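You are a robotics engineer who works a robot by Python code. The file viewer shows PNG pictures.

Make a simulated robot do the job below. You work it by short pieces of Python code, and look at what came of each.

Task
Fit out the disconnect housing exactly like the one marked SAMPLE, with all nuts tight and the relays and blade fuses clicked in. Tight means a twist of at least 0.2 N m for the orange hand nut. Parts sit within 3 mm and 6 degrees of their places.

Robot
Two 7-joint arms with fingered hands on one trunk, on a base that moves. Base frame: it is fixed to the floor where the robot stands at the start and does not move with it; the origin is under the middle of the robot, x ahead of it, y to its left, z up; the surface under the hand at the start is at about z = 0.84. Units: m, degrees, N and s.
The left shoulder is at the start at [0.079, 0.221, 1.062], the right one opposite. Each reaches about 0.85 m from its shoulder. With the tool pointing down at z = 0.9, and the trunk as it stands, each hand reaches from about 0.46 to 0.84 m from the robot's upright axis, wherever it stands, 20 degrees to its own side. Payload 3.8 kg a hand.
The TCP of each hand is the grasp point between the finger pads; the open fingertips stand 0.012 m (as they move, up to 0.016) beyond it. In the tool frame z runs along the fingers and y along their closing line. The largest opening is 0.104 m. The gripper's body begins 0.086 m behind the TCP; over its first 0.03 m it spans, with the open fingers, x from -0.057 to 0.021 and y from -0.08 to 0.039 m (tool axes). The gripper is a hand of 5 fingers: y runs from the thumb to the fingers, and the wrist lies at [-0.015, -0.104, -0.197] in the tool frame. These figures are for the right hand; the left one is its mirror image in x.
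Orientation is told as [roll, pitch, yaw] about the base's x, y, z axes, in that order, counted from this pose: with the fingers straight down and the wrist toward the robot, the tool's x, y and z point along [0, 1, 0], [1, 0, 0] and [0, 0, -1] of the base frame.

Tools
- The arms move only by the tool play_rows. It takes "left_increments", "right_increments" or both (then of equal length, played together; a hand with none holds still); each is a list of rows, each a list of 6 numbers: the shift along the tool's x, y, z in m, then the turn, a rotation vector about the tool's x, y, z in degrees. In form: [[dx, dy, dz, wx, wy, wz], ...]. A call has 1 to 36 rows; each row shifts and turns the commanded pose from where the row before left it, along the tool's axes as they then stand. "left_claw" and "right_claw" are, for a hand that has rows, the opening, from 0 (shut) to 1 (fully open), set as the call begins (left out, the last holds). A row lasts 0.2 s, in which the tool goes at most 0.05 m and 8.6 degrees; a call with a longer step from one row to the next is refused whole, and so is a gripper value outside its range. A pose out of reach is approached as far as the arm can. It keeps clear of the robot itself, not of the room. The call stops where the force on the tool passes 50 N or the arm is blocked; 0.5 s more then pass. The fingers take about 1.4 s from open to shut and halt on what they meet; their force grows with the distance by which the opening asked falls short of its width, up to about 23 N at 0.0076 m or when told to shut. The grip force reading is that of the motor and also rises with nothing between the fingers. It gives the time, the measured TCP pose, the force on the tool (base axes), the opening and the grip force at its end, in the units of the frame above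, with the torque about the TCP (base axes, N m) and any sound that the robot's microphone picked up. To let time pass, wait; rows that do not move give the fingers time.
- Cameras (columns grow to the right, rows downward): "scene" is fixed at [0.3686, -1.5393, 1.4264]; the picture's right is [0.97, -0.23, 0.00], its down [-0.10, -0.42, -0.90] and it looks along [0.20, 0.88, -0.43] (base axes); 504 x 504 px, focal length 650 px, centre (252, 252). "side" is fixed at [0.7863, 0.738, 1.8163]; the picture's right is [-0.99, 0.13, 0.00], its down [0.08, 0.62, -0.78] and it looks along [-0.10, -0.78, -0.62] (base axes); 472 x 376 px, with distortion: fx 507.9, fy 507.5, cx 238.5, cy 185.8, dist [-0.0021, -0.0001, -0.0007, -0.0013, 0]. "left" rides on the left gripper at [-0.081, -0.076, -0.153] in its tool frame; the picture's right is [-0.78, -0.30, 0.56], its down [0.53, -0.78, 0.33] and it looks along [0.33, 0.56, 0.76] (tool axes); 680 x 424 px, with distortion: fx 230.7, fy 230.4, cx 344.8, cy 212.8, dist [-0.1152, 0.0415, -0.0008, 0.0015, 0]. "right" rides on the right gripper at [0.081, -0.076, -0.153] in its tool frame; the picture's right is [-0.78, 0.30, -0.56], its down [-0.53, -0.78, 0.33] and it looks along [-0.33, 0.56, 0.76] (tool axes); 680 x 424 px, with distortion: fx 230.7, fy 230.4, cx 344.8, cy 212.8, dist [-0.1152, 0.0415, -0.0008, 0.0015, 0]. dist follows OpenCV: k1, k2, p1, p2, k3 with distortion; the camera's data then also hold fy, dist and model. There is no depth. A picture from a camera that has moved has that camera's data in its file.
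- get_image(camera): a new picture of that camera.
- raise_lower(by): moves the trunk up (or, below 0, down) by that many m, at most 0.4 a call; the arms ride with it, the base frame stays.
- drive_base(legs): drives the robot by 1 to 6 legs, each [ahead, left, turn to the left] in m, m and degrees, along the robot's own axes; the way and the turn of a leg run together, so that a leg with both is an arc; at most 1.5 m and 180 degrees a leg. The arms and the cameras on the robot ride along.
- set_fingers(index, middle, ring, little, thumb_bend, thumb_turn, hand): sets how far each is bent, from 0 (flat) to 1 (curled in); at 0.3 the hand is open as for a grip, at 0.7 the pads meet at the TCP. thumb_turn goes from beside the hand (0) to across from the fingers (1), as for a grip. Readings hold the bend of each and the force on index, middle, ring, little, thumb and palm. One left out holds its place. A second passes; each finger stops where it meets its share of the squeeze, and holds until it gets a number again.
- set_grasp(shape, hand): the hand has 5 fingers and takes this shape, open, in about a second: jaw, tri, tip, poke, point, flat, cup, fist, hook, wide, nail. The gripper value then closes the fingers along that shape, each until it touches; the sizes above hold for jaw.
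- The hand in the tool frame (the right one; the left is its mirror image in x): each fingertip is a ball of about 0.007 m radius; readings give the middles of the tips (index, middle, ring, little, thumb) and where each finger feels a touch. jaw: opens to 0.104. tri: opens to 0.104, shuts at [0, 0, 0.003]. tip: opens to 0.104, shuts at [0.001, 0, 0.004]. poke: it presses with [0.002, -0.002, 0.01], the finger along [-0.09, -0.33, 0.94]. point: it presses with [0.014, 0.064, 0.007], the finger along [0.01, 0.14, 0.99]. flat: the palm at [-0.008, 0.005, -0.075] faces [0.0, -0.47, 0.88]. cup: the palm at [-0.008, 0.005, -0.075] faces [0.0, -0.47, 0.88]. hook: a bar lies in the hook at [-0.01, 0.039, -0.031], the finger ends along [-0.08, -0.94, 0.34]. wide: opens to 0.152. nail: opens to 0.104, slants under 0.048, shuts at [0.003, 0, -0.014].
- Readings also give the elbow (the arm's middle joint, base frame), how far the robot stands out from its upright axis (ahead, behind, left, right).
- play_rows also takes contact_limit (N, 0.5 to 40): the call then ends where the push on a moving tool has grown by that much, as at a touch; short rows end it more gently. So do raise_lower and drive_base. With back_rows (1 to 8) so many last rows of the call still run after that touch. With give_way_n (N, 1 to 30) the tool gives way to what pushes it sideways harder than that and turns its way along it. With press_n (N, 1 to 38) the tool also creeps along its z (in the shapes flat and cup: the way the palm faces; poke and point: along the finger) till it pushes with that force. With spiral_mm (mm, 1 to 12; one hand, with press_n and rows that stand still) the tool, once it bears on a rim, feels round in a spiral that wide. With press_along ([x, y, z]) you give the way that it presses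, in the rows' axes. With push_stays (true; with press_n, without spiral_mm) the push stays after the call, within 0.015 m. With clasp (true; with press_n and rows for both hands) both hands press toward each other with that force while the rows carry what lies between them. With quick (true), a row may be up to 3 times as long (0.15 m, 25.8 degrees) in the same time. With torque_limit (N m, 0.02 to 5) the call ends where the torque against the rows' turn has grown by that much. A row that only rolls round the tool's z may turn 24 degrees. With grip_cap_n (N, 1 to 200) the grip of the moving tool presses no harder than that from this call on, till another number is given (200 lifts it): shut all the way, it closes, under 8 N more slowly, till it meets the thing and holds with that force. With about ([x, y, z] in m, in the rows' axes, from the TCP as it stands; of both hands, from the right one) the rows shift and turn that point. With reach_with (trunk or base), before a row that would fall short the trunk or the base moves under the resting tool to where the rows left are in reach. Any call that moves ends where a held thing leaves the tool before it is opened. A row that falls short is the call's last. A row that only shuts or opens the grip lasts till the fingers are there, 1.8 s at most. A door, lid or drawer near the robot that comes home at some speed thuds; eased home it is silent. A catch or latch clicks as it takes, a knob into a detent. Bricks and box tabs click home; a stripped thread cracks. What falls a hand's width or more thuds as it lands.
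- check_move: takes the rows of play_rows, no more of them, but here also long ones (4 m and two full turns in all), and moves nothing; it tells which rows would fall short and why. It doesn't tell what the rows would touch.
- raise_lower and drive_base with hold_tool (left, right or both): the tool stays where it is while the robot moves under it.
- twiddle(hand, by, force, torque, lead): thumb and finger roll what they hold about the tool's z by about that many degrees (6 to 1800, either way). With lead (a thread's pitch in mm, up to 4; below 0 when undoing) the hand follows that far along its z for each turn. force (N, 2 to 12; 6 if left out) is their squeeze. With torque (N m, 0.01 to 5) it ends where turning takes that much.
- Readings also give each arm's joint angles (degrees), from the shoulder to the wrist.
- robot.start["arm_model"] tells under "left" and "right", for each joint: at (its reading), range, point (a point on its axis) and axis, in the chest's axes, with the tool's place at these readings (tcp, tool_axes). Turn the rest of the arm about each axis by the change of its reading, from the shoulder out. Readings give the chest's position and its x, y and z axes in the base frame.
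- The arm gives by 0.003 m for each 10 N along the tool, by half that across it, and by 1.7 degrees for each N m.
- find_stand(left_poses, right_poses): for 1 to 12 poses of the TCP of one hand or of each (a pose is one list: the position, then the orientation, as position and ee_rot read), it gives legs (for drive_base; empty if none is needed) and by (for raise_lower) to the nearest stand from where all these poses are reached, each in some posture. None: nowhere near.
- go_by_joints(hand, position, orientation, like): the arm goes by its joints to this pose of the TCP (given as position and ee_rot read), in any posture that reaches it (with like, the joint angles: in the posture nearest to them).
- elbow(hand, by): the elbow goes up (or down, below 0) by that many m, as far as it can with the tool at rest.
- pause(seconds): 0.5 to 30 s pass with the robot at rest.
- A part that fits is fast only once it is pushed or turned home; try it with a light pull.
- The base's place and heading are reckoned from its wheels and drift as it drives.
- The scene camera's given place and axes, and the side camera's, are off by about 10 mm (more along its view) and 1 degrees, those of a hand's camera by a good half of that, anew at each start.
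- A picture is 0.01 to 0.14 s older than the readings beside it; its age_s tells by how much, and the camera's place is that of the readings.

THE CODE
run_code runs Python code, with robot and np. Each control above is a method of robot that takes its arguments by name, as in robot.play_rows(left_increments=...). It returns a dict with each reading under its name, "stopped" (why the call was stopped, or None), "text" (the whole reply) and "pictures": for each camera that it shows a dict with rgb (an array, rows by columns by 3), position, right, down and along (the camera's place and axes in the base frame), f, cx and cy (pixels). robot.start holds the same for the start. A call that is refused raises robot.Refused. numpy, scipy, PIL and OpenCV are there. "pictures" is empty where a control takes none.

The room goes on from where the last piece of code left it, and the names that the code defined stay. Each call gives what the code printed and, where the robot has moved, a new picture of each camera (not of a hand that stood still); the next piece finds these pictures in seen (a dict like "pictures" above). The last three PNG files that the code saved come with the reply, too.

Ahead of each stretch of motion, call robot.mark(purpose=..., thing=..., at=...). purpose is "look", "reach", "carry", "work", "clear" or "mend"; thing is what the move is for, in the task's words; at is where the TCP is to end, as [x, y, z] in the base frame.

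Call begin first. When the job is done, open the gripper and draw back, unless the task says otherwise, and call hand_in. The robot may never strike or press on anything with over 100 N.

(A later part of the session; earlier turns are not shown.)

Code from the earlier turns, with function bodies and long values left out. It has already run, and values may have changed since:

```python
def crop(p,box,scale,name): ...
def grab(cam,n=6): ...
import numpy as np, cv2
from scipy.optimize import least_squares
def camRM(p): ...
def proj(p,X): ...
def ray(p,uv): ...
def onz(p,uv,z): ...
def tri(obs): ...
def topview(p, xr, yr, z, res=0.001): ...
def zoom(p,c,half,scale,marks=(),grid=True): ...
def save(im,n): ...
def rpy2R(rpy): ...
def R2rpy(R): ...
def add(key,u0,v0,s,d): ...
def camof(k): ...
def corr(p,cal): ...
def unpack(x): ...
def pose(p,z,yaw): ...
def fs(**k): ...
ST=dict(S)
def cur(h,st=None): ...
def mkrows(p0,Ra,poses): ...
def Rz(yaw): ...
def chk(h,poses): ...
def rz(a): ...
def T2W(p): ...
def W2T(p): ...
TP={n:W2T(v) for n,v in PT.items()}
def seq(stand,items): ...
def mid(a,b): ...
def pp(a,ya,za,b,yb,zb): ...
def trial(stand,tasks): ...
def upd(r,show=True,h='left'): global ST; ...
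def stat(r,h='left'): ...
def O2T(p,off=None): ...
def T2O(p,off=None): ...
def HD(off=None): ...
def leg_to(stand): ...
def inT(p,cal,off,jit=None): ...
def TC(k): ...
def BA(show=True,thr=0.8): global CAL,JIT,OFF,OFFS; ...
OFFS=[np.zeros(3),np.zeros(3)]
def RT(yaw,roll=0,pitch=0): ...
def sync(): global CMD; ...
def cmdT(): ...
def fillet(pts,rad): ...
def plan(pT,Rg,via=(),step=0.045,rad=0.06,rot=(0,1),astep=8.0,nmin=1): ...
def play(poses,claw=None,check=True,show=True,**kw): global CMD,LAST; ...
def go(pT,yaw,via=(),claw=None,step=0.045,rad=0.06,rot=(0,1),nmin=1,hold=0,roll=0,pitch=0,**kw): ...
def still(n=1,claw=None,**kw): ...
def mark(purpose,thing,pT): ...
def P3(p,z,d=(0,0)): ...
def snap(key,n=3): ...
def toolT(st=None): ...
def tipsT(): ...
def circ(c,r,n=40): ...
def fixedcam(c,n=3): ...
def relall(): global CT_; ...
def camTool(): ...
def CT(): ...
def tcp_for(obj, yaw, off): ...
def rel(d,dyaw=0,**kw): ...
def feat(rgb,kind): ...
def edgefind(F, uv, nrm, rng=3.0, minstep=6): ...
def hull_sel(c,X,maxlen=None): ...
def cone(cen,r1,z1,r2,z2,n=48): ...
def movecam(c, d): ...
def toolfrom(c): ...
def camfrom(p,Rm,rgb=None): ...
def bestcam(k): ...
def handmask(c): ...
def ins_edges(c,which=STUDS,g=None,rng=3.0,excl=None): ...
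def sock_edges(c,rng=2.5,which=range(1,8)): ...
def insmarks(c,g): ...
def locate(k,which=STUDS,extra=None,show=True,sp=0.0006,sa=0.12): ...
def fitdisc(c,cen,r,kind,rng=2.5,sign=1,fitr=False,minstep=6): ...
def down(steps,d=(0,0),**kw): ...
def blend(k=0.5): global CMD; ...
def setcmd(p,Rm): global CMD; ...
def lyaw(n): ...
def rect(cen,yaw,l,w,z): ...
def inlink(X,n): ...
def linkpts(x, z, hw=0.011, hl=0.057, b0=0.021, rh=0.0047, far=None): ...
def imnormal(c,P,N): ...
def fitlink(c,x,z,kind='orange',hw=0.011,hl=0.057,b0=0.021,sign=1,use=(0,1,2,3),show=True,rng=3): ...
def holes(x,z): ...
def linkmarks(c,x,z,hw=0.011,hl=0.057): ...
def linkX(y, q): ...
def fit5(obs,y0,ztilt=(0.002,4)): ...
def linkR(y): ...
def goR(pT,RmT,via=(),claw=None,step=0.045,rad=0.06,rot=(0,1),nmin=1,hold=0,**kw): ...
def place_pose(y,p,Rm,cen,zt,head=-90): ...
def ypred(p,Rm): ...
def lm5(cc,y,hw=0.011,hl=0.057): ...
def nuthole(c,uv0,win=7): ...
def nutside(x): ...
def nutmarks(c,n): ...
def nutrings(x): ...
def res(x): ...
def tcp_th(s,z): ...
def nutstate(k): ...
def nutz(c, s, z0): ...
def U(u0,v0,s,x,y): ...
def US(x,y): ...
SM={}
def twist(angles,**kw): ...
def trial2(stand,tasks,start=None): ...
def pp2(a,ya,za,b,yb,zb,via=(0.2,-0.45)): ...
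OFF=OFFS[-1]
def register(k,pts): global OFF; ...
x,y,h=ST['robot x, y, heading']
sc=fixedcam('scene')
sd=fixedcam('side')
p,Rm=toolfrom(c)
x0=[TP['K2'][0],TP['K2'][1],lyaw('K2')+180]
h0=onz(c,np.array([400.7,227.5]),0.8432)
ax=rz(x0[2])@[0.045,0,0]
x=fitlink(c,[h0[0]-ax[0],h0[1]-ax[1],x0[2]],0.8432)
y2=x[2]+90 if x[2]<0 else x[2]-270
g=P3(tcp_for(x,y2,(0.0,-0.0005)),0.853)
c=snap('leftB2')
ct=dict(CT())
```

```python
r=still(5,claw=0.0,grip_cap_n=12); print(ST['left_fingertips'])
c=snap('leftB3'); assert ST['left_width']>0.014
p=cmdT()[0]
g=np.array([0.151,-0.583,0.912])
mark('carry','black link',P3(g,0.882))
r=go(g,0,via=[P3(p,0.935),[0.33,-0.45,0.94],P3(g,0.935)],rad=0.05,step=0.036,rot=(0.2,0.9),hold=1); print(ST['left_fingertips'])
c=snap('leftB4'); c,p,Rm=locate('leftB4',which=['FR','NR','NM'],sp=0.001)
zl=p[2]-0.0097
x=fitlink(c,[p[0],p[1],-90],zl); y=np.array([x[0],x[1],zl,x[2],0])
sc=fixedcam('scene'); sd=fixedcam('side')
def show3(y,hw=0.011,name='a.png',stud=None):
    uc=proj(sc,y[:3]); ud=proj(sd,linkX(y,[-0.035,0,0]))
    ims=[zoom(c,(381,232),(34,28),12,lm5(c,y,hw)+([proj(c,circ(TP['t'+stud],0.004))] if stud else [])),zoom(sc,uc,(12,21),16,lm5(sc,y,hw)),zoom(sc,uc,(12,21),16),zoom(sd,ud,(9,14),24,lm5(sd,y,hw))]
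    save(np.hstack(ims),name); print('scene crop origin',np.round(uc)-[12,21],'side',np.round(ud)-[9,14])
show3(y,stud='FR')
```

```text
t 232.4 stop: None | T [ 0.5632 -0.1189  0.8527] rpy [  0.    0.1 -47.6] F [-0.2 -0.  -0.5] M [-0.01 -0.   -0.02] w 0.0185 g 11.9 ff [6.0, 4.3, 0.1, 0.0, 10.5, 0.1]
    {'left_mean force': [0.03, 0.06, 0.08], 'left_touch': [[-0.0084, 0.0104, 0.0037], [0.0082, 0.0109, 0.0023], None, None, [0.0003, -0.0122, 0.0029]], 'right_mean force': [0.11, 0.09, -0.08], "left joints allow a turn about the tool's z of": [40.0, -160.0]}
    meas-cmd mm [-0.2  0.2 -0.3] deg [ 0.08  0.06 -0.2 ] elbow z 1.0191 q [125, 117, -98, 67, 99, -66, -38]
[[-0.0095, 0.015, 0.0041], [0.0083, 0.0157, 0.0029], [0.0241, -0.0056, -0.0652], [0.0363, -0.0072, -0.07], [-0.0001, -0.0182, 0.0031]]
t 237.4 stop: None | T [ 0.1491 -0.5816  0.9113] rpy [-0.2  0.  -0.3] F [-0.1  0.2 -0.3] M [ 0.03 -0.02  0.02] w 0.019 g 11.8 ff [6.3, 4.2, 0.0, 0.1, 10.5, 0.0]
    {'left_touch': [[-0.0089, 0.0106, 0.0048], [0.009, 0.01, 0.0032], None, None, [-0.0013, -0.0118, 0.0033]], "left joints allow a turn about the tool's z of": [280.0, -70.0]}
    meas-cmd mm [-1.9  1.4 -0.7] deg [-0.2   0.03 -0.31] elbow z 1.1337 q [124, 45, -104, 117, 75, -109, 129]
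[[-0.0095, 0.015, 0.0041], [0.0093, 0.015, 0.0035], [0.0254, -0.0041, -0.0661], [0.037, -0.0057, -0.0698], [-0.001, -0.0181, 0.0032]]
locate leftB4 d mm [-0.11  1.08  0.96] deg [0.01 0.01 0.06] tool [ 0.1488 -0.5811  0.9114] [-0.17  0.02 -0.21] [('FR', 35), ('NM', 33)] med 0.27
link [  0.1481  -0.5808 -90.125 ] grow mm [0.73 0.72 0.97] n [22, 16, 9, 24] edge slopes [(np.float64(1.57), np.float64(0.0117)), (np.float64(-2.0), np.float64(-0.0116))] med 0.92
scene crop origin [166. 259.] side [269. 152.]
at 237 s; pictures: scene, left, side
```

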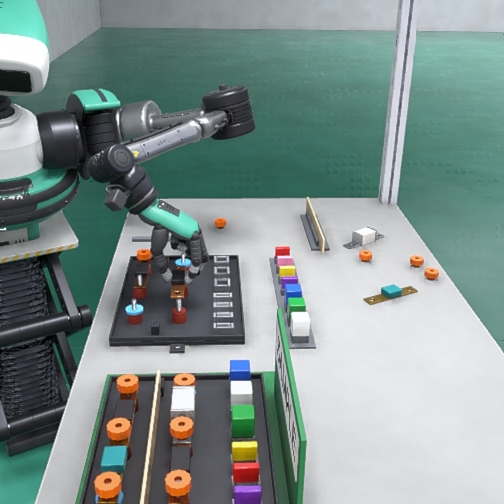

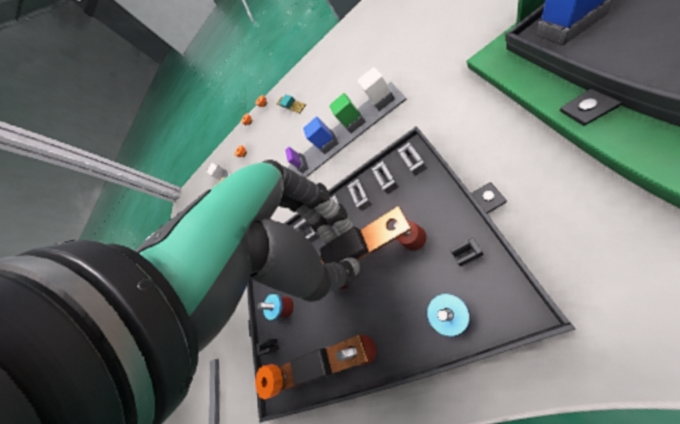

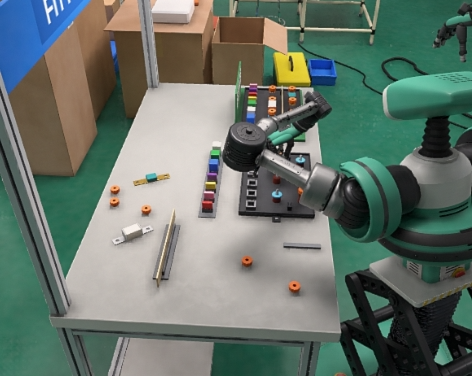

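```python
def show3(y,hw=0.011,name='a.png',stud=None):
    uc=proj(sc,y[:3])
    ims=[zoom(c,(381,232),(34,28),12,lm5(c,y,hw)+([proj(c,circ(TP['t'+stud],0.004))] if stud else [])),zoom(sc,uc,(12,21),16,lm5(sc,y,hw)),zoom(sc,uc,(12,21),16)]
    save(np.hstack(ims),name); print('scene crop origin',np.round(uc)-[12,21])
show3(y,stud='FR')
print(proj(sc,linkX(y,[[0.057,0,-0.0015],[0.019,0,0],[-0.057,0,0],[0.019,0,0.009]])))
```

```text
scene crop origin [166. 259.]
[[176.7013 296.5438]
 [177.7714 285.0702]
 [179.7819 265.5482]
 [177.597  280.4408]]
at 237 s; pictures: a.png
```

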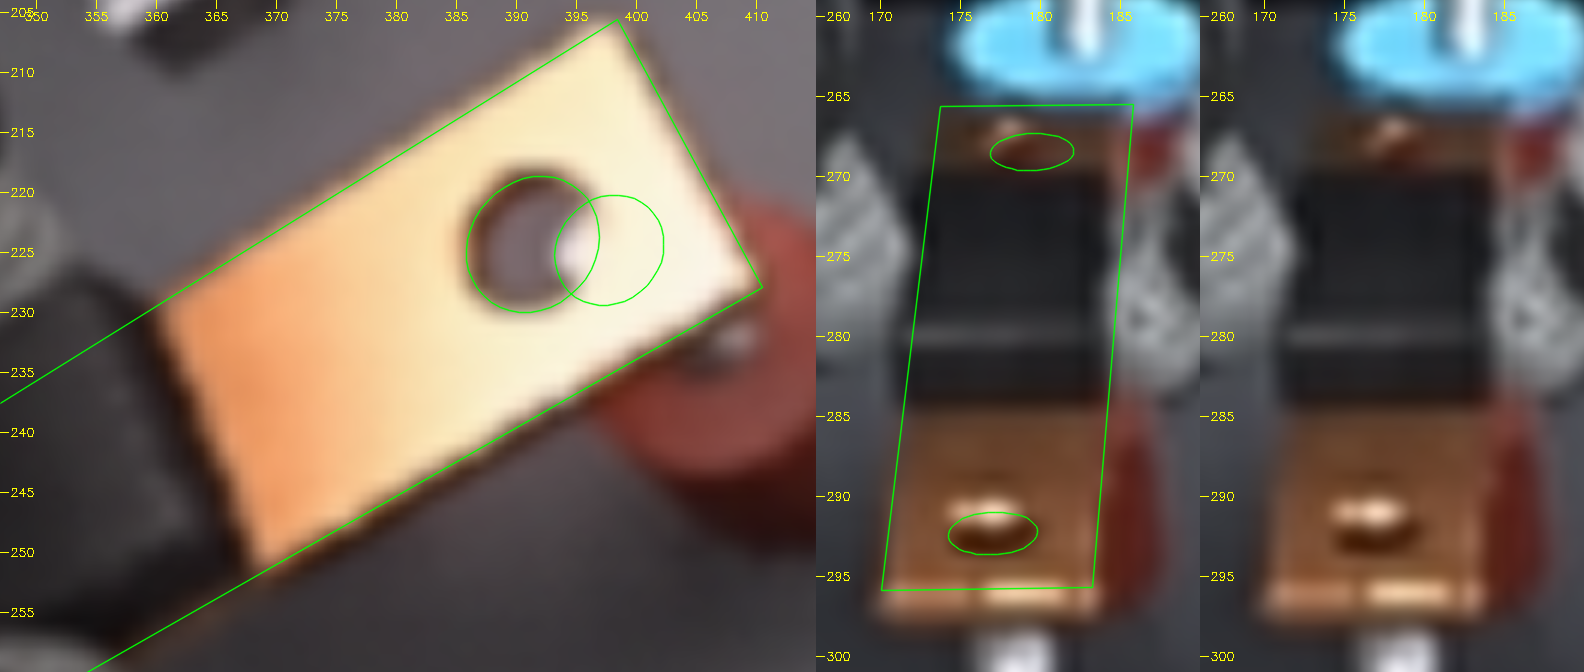

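```python
obs=[(c,(0.045,0,0),(391.2,223.8),0.25),(c,(0.019,0,0),(364.3,240.8),0.4),
 (sc,(0.057,0,-0.0015),(176.7,296.3),(0.3,0.6)),(sc,(-0.057,0,0),(179.0,265.8),(0.5,0.8)),(sc,(-0.045,0,0),(178.6,268.0),(0.5,0.8)),(sc,(0.019,0,0),(177.5,284.5),(0.6,0.6)),(sc,(0.045,0,0),(176.9,292.0),(0.4,0.5))]
y=fit5(obs,y)
setcmd(p,Rm)
pg,Rg=place_pose(y,p,Rm,(0.150,-0.583),0.8962); print(pg,R2rpy(Rg))
inhand=(Rm.T@(y[:3]-p),Rm.T@linkR(y))
r=goR(pg,Rg,step=0.004,hold=1)
c=snap('leftB5'); c,p,Rm=locate('leftB5',which=['FR','NM'],sp=0.001)
y=ypred(p,Rm); print(y,linkX(y,[[0.045,0,0],[-0.045,0,0]]))
sc=fixedcam('scene'); show3(y,stud='FR')
```

```text
fit5 [  0.1473  -0.581    0.9025 -89.2337   0.1914] res [-0.5  0.6  0.9 -0.9  0.1 -0.3 -0.3 -0.6  0.1  0.3 -0.1  0.3  0.1 -0.2  0.4  0. ] sd [0.0003 0.0002 0.0005 0.3762 0.6705]
 holes [[0.1479, -0.626, 0.9026], [0.1467, -0.536, 0.9023]]
[ 0.1515 -0.5832  0.9051] [ 0.0195  0.0277 -0.9733]
t 238.3 stop: None | T [ 0.1515 -0.5845  0.9051] rpy [-0.1  0.  -0.7] F [-0.   0.8 -1.4] M [ 0.   -0.01  0.03] w 0.0189 g 11.6 ff [6.0, 4.7, 0.0, 0.0, 10.8, 0.1]
    {'left_touch': [[-0.0094, 0.0099, 0.0037], [0.009, 0.0114, 0.0028], None, None, [0.0001, -0.0115, 0.0025]], "left joints allow a turn about the tool's z of": [280.0, -70.0]}
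    meas-cmd mm [ 0.  -1.3 -0. ] deg [-0.12 -0.01  0.26] elbow z 1.1429 q [126, 44, -107, 116, 75, -106, 129]
locate leftB5 d mm [0.96 1.25 0.67] deg [ 0.01 -0.01  0.03] tool [ 0.1518 -0.5834  0.9052] [-0.05  0.01 -0.71] [('FR', 27), ('NM', 33)] med 0.22
[  0.1503  -0.5833   0.8962 -89.7408   0.0717] [[ 0.1505 -0.6283  0.8963]
 [ 0.1501 -0.5383  0.8962]]
scene crop origin [168. 262.]
at 238 s; pictures: scene, left, side, a.png
```

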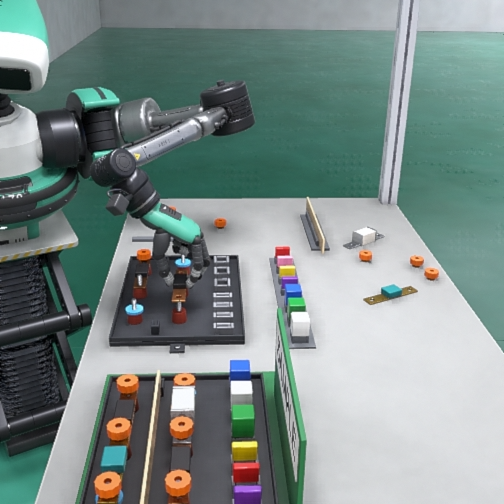

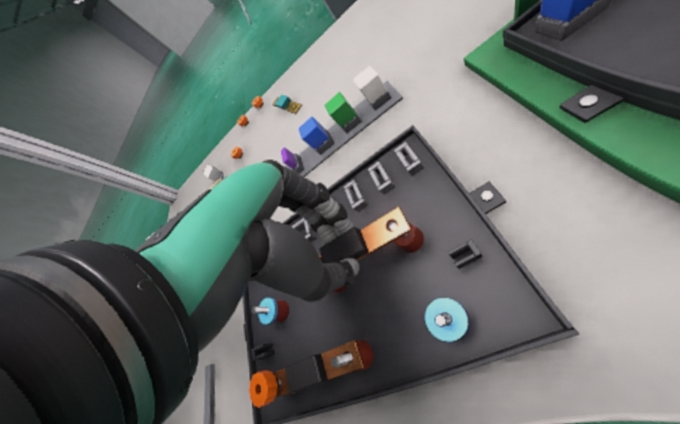

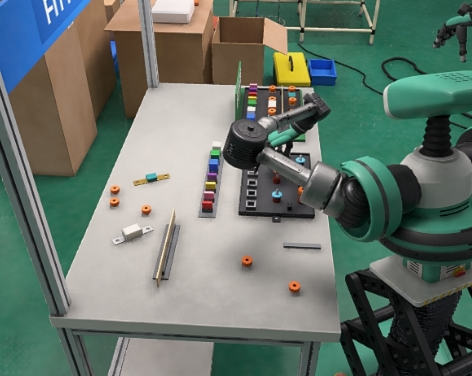

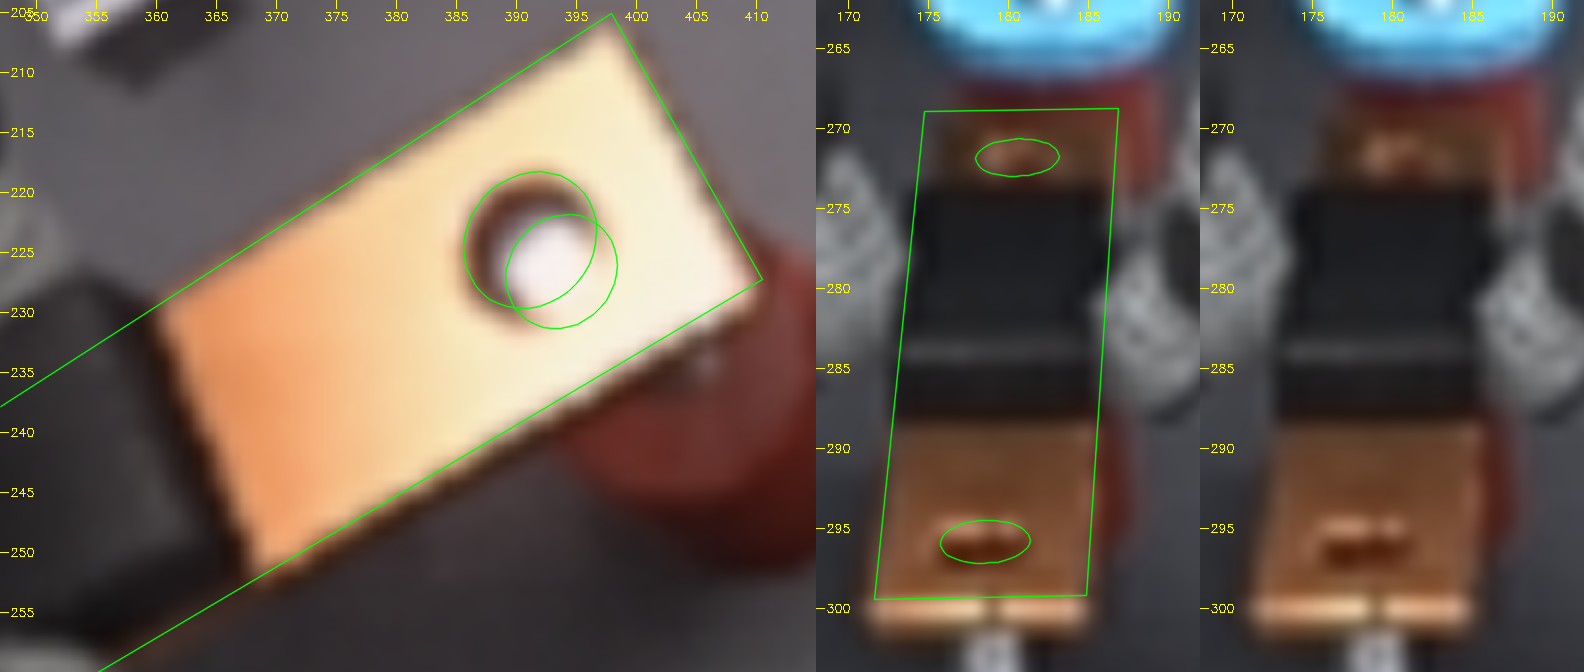

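```python
setcmd(p,Rm)
r=down([1,1,1,1,1,1,2,3,4,3.5,2,1,0.8,0.6],d=(0.0,0.0003),contact_limit=3)
c=snap('leftB6'); c,p,Rm=locate('leftB6',which=['FR','NM'],sp=0.001); y=ypred(p,Rm); print(y)
sc=fixedcam('scene'); show3(y)
```

```text
t 241.3 stop: None | T [ 0.1519 -0.5837  0.8824] rpy [-0.2  0.  -0.7] F [-0.3  0.4 -0.2] M [0.02 0.02 0.03] w 0.0188 g 11.7 ff [6.5, 4.6, 0.0, 0.0, 11.2, 0.0]
    {'left_touch': [[-0.0096, 0.01, 0.0051], [0.0089, 0.0097, 0.0026], None, None, [-0.0003, -0.013, 0.0035]], "left joints allow a turn about the tool's z of": [280.0, -70.0]}
    meas-cmd mm [ 0.1 -0.6  0.1] deg [-0.15  0.01  0.  ] elbow z 1.1445 q [128, 43, -112, 117, 75, -102, 131]
locate leftB6 d mm [0.49 1.36 0.62] deg [-0.01 -0.02  0.07] tool [ 0.1518 -0.5825  0.8826] [-0.17  0.   -0.68] [('FR', 24), ('NM', 33)] med 0.23
[  0.1503  -0.5824   0.8736 -89.7076   0.1862]
scene crop origin [168. 273.]
at 241 s; pictures: scene, left, side, a.png
```

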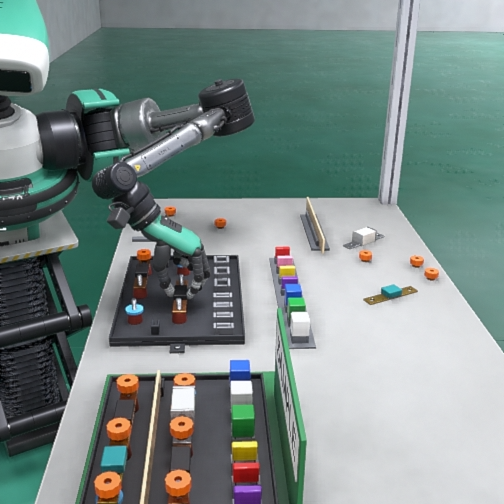

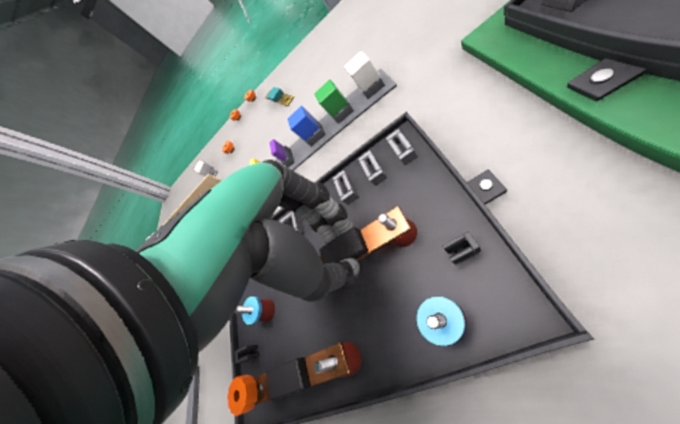

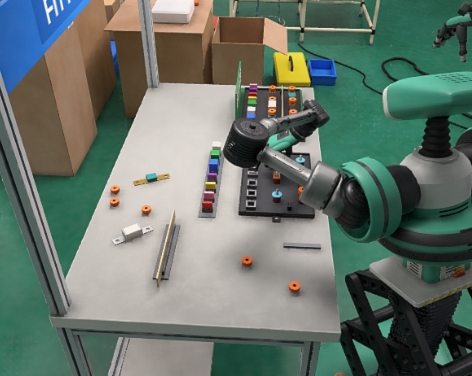

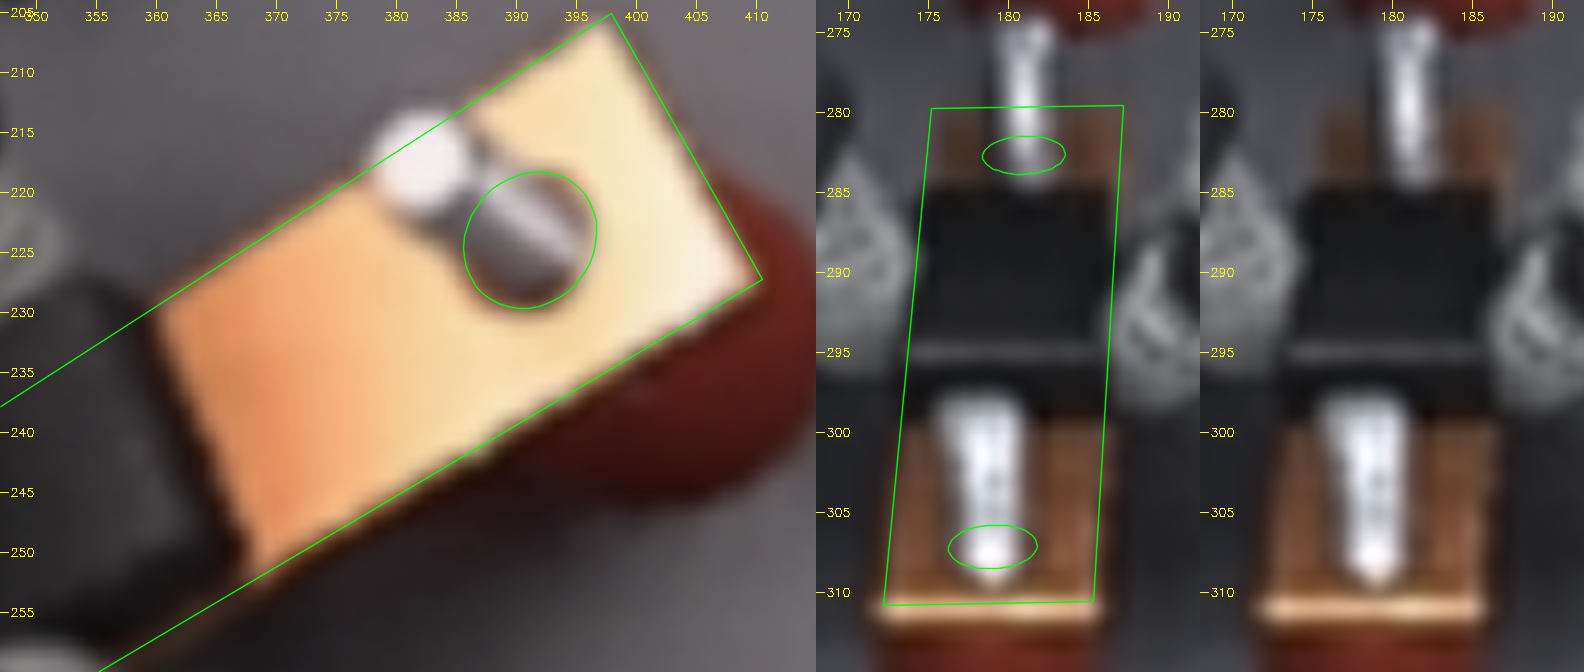

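```python
setcmd(p,Rm)
cb=bestcam('leftB1')
a_,b_=onz(cb,np.array([461.9,74.7]),0.8432),onz(cb,np.array([382.9,124.1]),0.8432); print(a_,b_,np.linalg.norm(a_-b_),TP['WHa'],TP['WHb'])
cw=(a_+b_)/2; hw_=np.degrees(np.arctan2(*(b_-a_)[[1,0]]))
for z in(0.86,0.864,0.868): print(z,[(rz(-hw_)@(onz(cb,np.array(uv),z)-cw))[:2].round(4).tolist() for uv in((391,90),(426.5,66),(438.5,80),(399.5,106.5))])
mark('clear','black link',P3(p,0.93))
r=still(2,claw=0.36,show=False)
yw=hw_-90; g=P3(cw,0.888)
mark('reach','white fuse link',P3(g,0.86))
r=go(g,yw,via=[P3(p,0.945),P3(g,0.945)],rad=0.05,step=0.046,rot=(0.15,0.85),hold=1,claw=0.42)
c=snap('leftB7'); c=bestcam('leftB7'); p,Rm=toolfrom(c)
x0=[cw[0],cw[1],hw_+180]
save(zoom(c,(372,252),(70,50),8,linkmarks(c,x0,0.8432)),'a.png')
```

```text
[ 0.5105 -0.3119  0.8432] [ 0.5837 -0.2597  0.8432] 0.08987552350847511 [ 0.511  -0.3095  0.8429] [ 0.5826 -0.2549  0.843 ]
0.86 [[0.0202, -0.0199], [-0.0208, -0.0201], [-0.0215, 0.0075], [0.0207, 0.0095]]
0.864 [[0.0202, -0.0146], [-0.0198, -0.0149], [-0.0205, 0.0121], [0.0206, 0.0141]]
0.868 [[0.0202, -0.0093], [-0.0189, -0.0096], [-0.0196, 0.0167], [0.0206, 0.0187]]
t 246.8 stop: None | T [ 0.548  -0.2879  0.8893] rpy [  0.2   0.1 -54.6] F [-0.2 -0.2  0.4] M [-0.03  0.04  0.  ] w 0.0421 g 0.2 ff [0.0, 0.1, 0.0, 0.1, 0.1, 0.0]
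    {"left joints allow a turn about the tool's z of": [50.0, -160.0]}
    meas-cmd mm [ 0.9 -2.   1.3] deg [ 0.18 -0.13 -0.09] elbow z 1.0184 q [145, 106, -114, 78, 88, -68, -21]
at 247 s; pictures: scene, left, side, a.png
```

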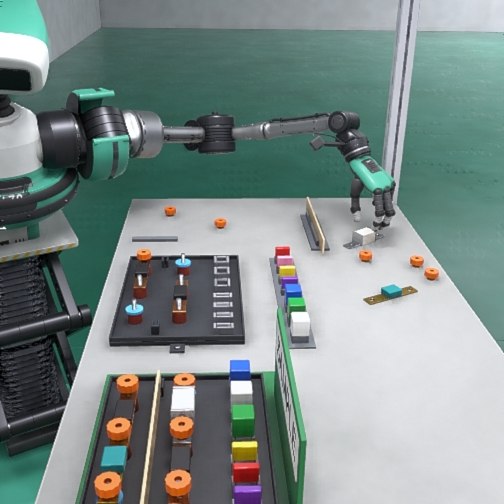

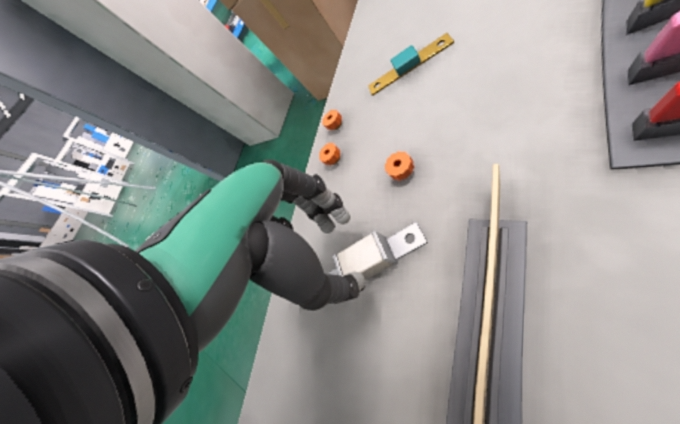

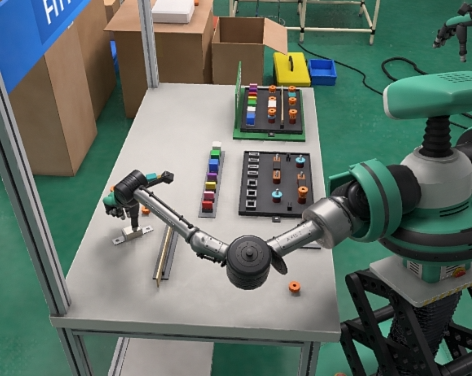

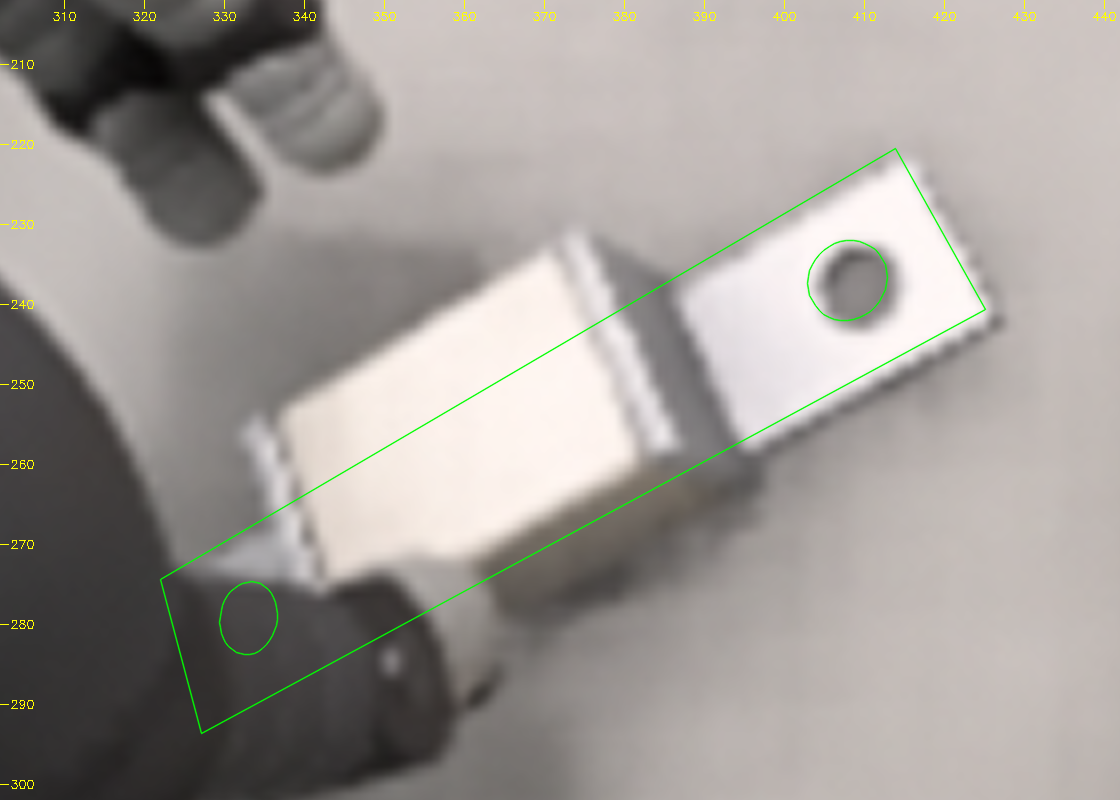

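```python
x=fitlink(c,x0,0.8432,kind='gray',b0=0.026)
save(zoom(c,(390,110),(80,85),6),'b.png')
setcmd(p,Rm)
yw=x[2]-270; g=P3(tcp_for(x,yw,(0.0,-0.0005)),0.8585); print(yw)
r=go(g,yw,via=[P3(g,0.877)],step=0.009,rad=0.006,hold=1)
c=snap('leftB8'); ct=dict(CT()); ct['rgb']=c['rgb']; zt=cmdT()[0][2]-0.8432
r=still(5,claw=0.0,grip_cap_n=13); print(ST['left_fingertips'])
c=snap('leftB9'); assert ST['left_width']>0.02
p=cmdT()[0]
g=np.array([0.151,-0.493,0.918])
mark('carry','white fuse link',P3(g,0.891))
r=go(g,0,via=[P3(p,0.945),P3(g,0.945)],rad=0.04,step=0.034,rot=(0.15,0.85),hold=1); print(ST['left_fingertips'])
c=snap('leftB10'); c,p,Rm=locate('leftB10',which=['FR','NR','NM','FM'],sp=0.001)
zl=p[2]-zt
x=fitlink(c,[p[0],p[1],-90],zl,kind='gray',b0=0.026); y=np.array([x[0],x[1],zl,x[2],0])
sc=fixedcam('scene'); show3(y,stud='FM')
```

```text
link [  0.5457  -0.2853 215.2069] grow mm [-0.31 -0.2  -0.09] n [18, 18, 13, 24] edge slopes [(np.float64(0.34), np.float64(0.0107)), (np.float64(-0.13), np.float64(-0.0107))] med 0.34
-54.79305677722181
t 248.1 stop: None | T [ 0.5457 -0.2861  0.8597] rpy [  0.2   0.1 -54.7] F [0.3 0.2 0.2] M [ 0.    0.   -0.01] w 0.0421 g 0.1 ff [0.1, 0.1, 0.1, 0.0, 0.1, 0.0]
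    {"left joints allow a turn about the tool's z of": [50.0, -160.0]}
    meas-cmd mm [-0.3 -0.4  1.2] deg [ 0.18 -0.14  0.08] elbow z 1.0079 q [146, 108, -118, 78, 88, -65, -22]
t 250.2 stop: None | T [ 0.5457 -0.2861  0.8598] rpy [  0.2   0.1 -54.6] F [-1.1  0.5  0. ] M [ 0.   -0.01  0.02] w 0.024 g 13.1 ff [6.4, 4.9, 0.1, 0.0, 11.7, 0.1]
    {'left_mean force': [-0.04, -0.08, 0.17], 'left_touch': [[-0.008, 0.0122, 0.0045], [0.0092, 0.0124, 0.0028], None, None, [0.0003, -0.016, 0.0034]], 'right_mean force': [0.15, 0.14, 0.19], "left joints allow a turn about the tool's z of": [50.0, -160.0]}
    meas-cmd mm [-0.3 -0.4  1.3] deg [ 0.18 -0.14  0.18] elbow z 1.0079 q [146, 108, -118, 78, 88, -65, -22]
[[-0.0086, 0.0159, 0.0043], [0.009, 0.0176, 0.0022], [0.0251, -0.0066, -0.0631], [0.0369, -0.0068, -0.0687], [0.0006, -0.0224, 0.0029]]
t 254.4 stop: None | T [ 0.1503 -0.4936  0.9191] rpy [ 0.1  0.1 -0.1] F [-0.2 -0.8 -0.9] M [ 0.   -0.01 -0.02] w 0.0239 g 12.9 ff [6.4, 5.2, 0.0, 0.0, 11.6, 0.1]
    {'left_touch': [[-0.0084, 0.0105, 0.0038], [0.009, 0.0118, 0.0029], None, None, [0.0002, -0.0152, 0.0034]], "left joints allow a turn about the tool's z of": [30.0, -60.0]}
    meas-cmd mm [-0.7 -0.6  1.1] deg [ 0.11  0.08 -0.11] elbow z 1.1545 q [139, 57, -115, 135, 81, -108, 133]
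[[-0.0086, 0.0159, 0.0043], [0.009, 0.0176, 0.0022], [0.0257, -0.0052, -0.065], [0.0371, -0.0064, -0.0703], [0.0006, -0.0224, 0.0029]]
locate leftB10 d mm [0.99 1.64 0.13] deg [-0.    0.   -0.03] tool [ 0.1507 -0.4923  0.9181] [ 0.1   0.08 -0.15] [('FR', 17), ('NM', 23), ('FM', 15)] med 0.22
link [  0.1477  -0.4921 -91.275 ] grow mm [-0.18 -0.45 -0.18] n [18, 18, 13, 24] edge slopes [(np.float64(-0.05), np.float64(0.0109)), (np.float64(0.92), np.float64(-0.0108))] med 0.57
scene crop origin [168. 237.]
at 254 s; pictures: scene, left, side, b.png, a.png
```

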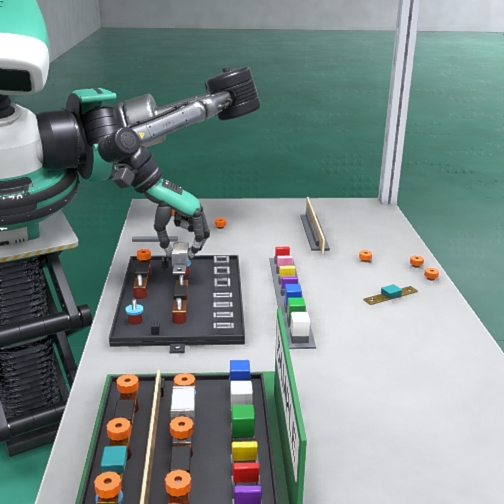

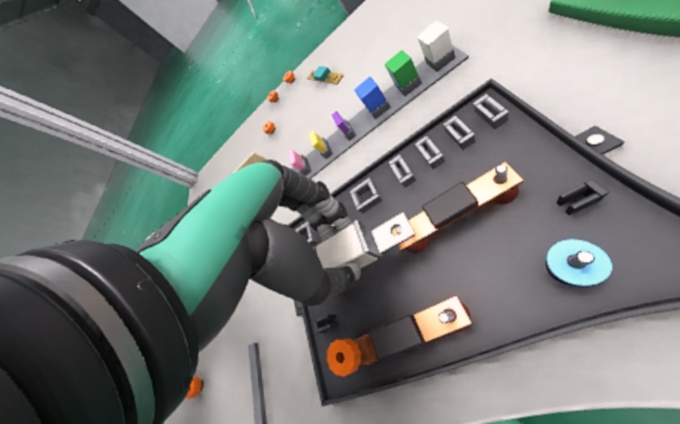

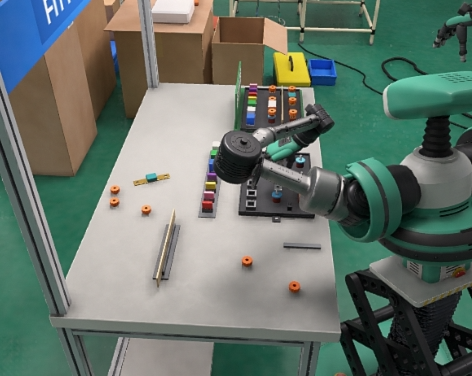

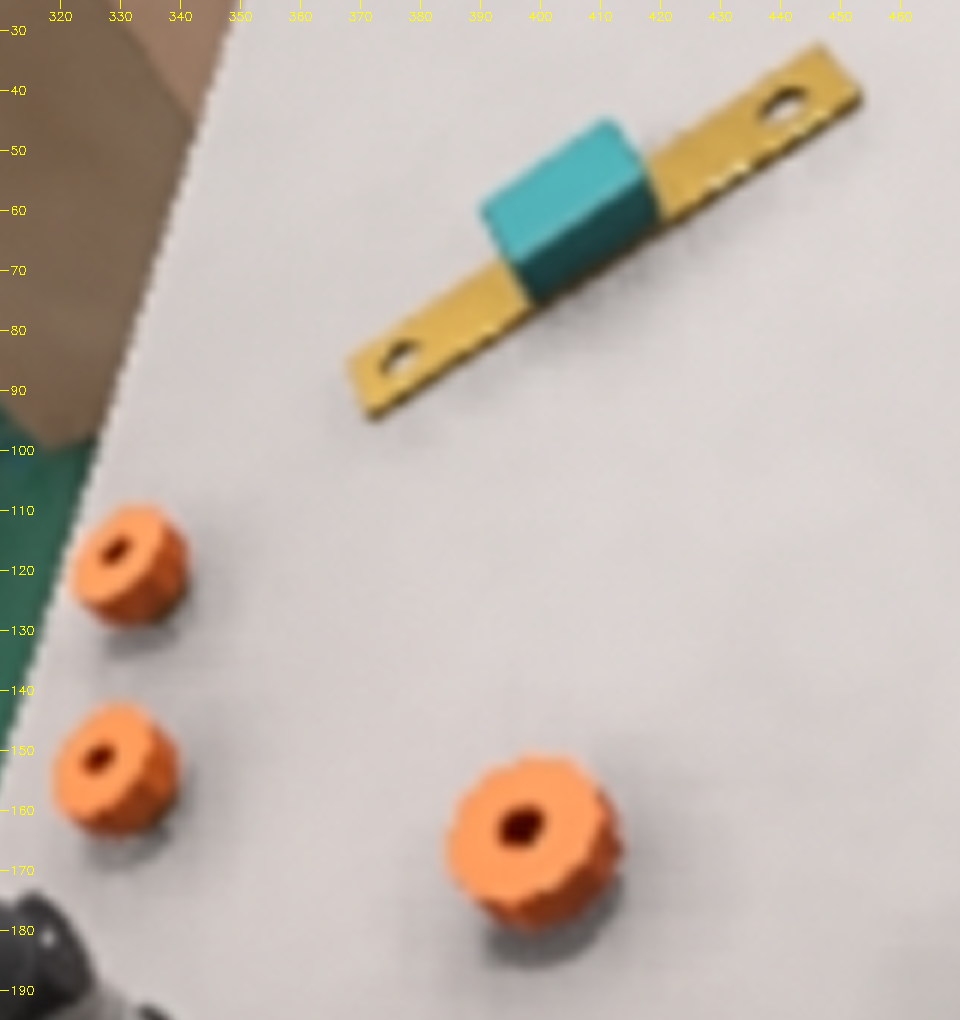

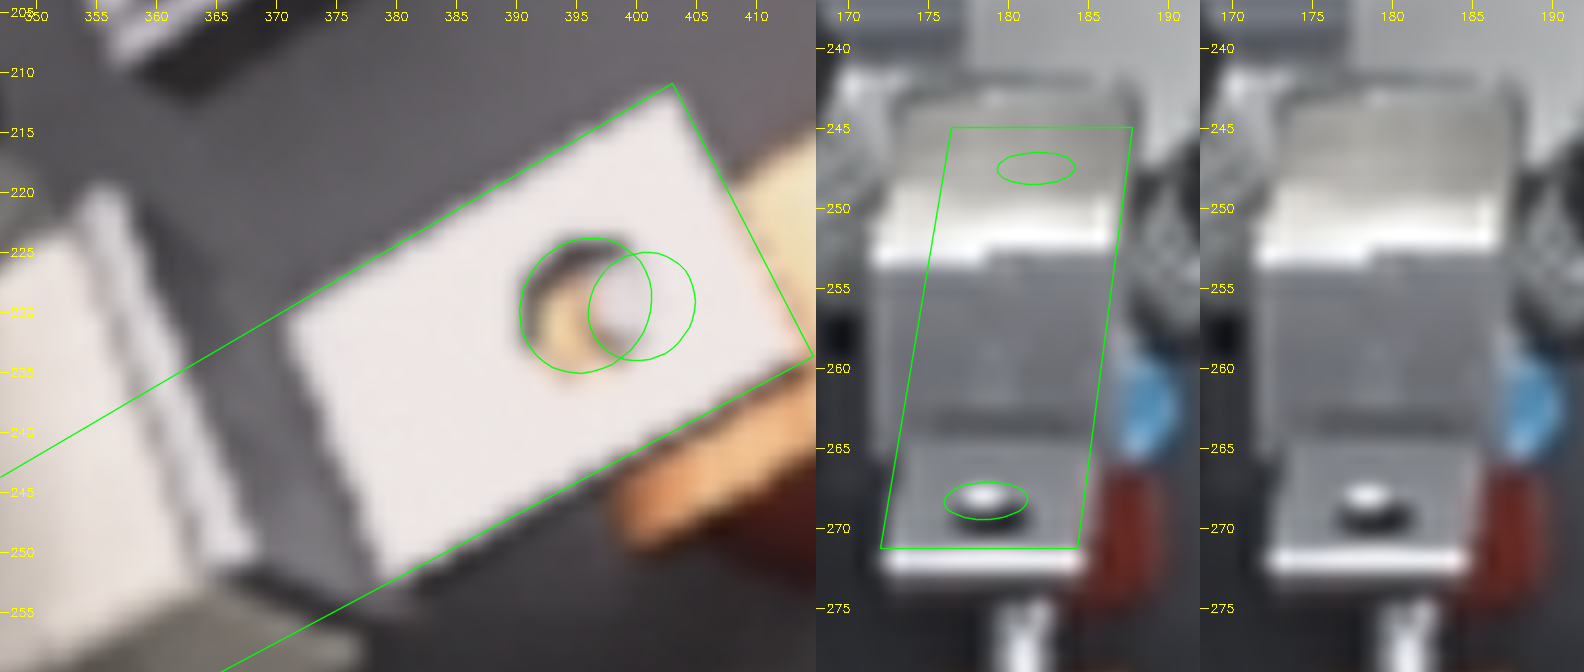

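```python
c8=bestcam('leftB8'); p8,R8=toolfrom(c8); x8=fitlink(c8,[p8[0],p8[1],R2rpy(R8)[2]-90],0.8432,kind='gray',b0=0.026); print(R8.T@(P3(x8,0.8432)-p8),x8[2]-R2rpy(R8)[2],'now',Rm.T@(y[:3]-p),y[3]-R2rpy(Rm)[2])
def wm(cc,y): return lm5(cc,y)+[proj(cc,linkX(y,rect([0,0],0,0.047,0.029,0.0218)))]
y8=np.array([x8[0],x8[1],0.8432,x8[2],0])
save(np.hstack([zoom(c8,(360,240),(56,36),8,wm(c8,y8)),zoom(c,(360,240),(56,36),8,wm(c,y))]),'a.png')
save(zoom(sc,(180,258),(14,20),18,wm(sc,y)),'b.png')
```

```text
link [   0.546    -0.2847 -144.5671] grow mm [-0.33 -0.31 -0.22] n [18, 18, 13, 24] edge slopes [(np.float64(0.12), np.float64(0.0107)), (np.float64(-0.34), np.float64(-0.0107))] med 0.37
[ 0.0005 -0.0012  0.0165] -89.88532272925522 now [ 0.0002 -0.003   0.0153] -91.12406231458155
at 254 s; pictures: a.png, b.png
```

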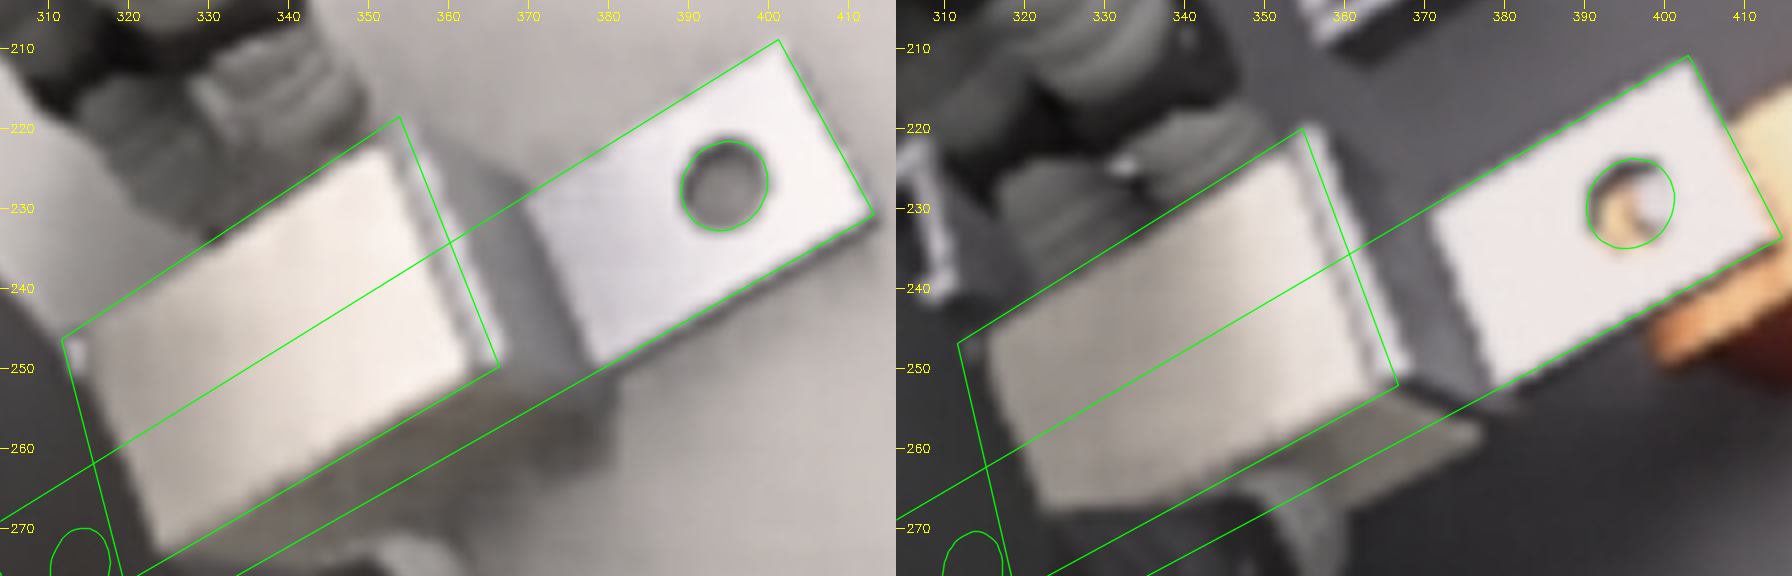

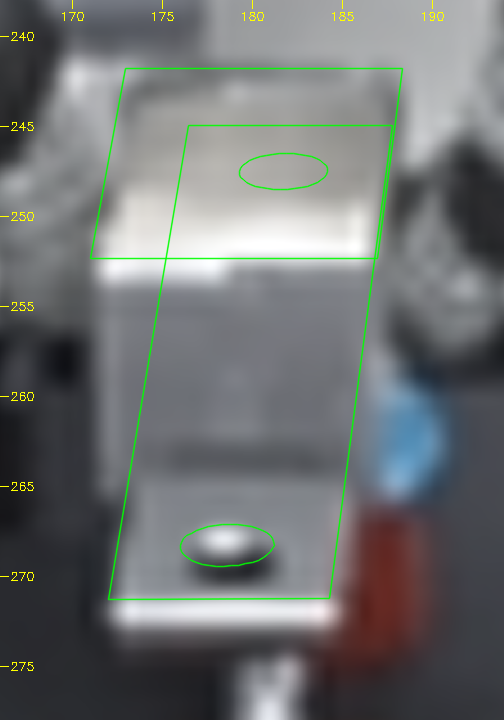

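```python
zl=p[2]-0.0162; x=fitlink(c,x,zl,kind='gray',b0=0.026); y=np.array([x[0],x[1],zl,x[2],0])
setcmd(p,Rm)
pg,Rg=place_pose(y,p,Rm,(0.150,-0.493),0.8962); print(pg,R2rpy(Rg))
inhand=(Rm.T@(y[:3]-p),Rm.T@linkR(y))
r=goR(pg,Rg,step=0.004,hold=1)
c=snap('leftB11'); c,p,Rm=locate('leftB11',which=['FR','NM','FM'],sp=0.001)
y=ypred(p,Rm); print(y,linkX(y,[[0.045,0,0],[-0.045,0,0]]))
x=fitlink(c,y[[0,1,3]],y[2],kind='gray',b0=0.026,use=(0,1,2))
sc=fixedcam('scene'); show3(y,stud='FM')
```

```text
link [  0.1481  -0.4919 -91.266 ] grow mm [-0.13 -0.4  -0.23] n [18, 18, 13, 24] edge slopes [(np.float64(-0.03), np.float64(0.0109)), (np.float64(0.93), np.float64(-0.0108))] med 0.64
[ 0.1526 -0.4934  0.9124] [0.1032 0.0848 1.1151]
t 255.1 stop: None | T [ 0.1537 -0.4956  0.9114] rpy [0.2 0.1 1.1] F [ 0.2 -0.1 -1.3] M [ 0.    0.   -0.02] w 0.0239 g 12.7 ff [6.4, 5.2, 0.1, 0.1, 11.6, 0.0]
    {'left_touch': [[-0.0094, 0.0108, 0.004], [0.0095, 0.012, 0.003], None, None, [-0.0014, -0.0159, 0.0032]], "left joints allow a turn about the tool's z of": [30.0, -60.0]}
    meas-cmd mm [ 1.1 -2.2 -1. ] deg [ 0.1   0.   -0.03] elbow z 1.1541 q [138, 57, -115, 134, 80, -107, 134]
locate leftB11 d mm [0.31 1.6  0.98] deg [-0.03  0.    0.01] tool [ 0.1529 -0.4934  0.9121] [0.17 0.1  1.14] [('FR', 17), ('NM', 21), ('FM', 18)] med 0.3
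[  0.1503  -0.493    0.8959 -89.9793  -0.0688] [[ 0.1504 -0.538   0.8959]
 [ 0.1503 -0.448   0.896 ]]
link [  0.1504  -0.4927 -90.0937] grow mm [-0.09  0.    0.  ] n [18, 18, 13, 0] edge slopes [(np.float64(0.04), np.float64(0.0109)), (np.float64(0.42), np.float64(-0.0109))] med 0.46
scene crop origin [170. 240.]
at 255 s; pictures: scene, left, side, a.png
```

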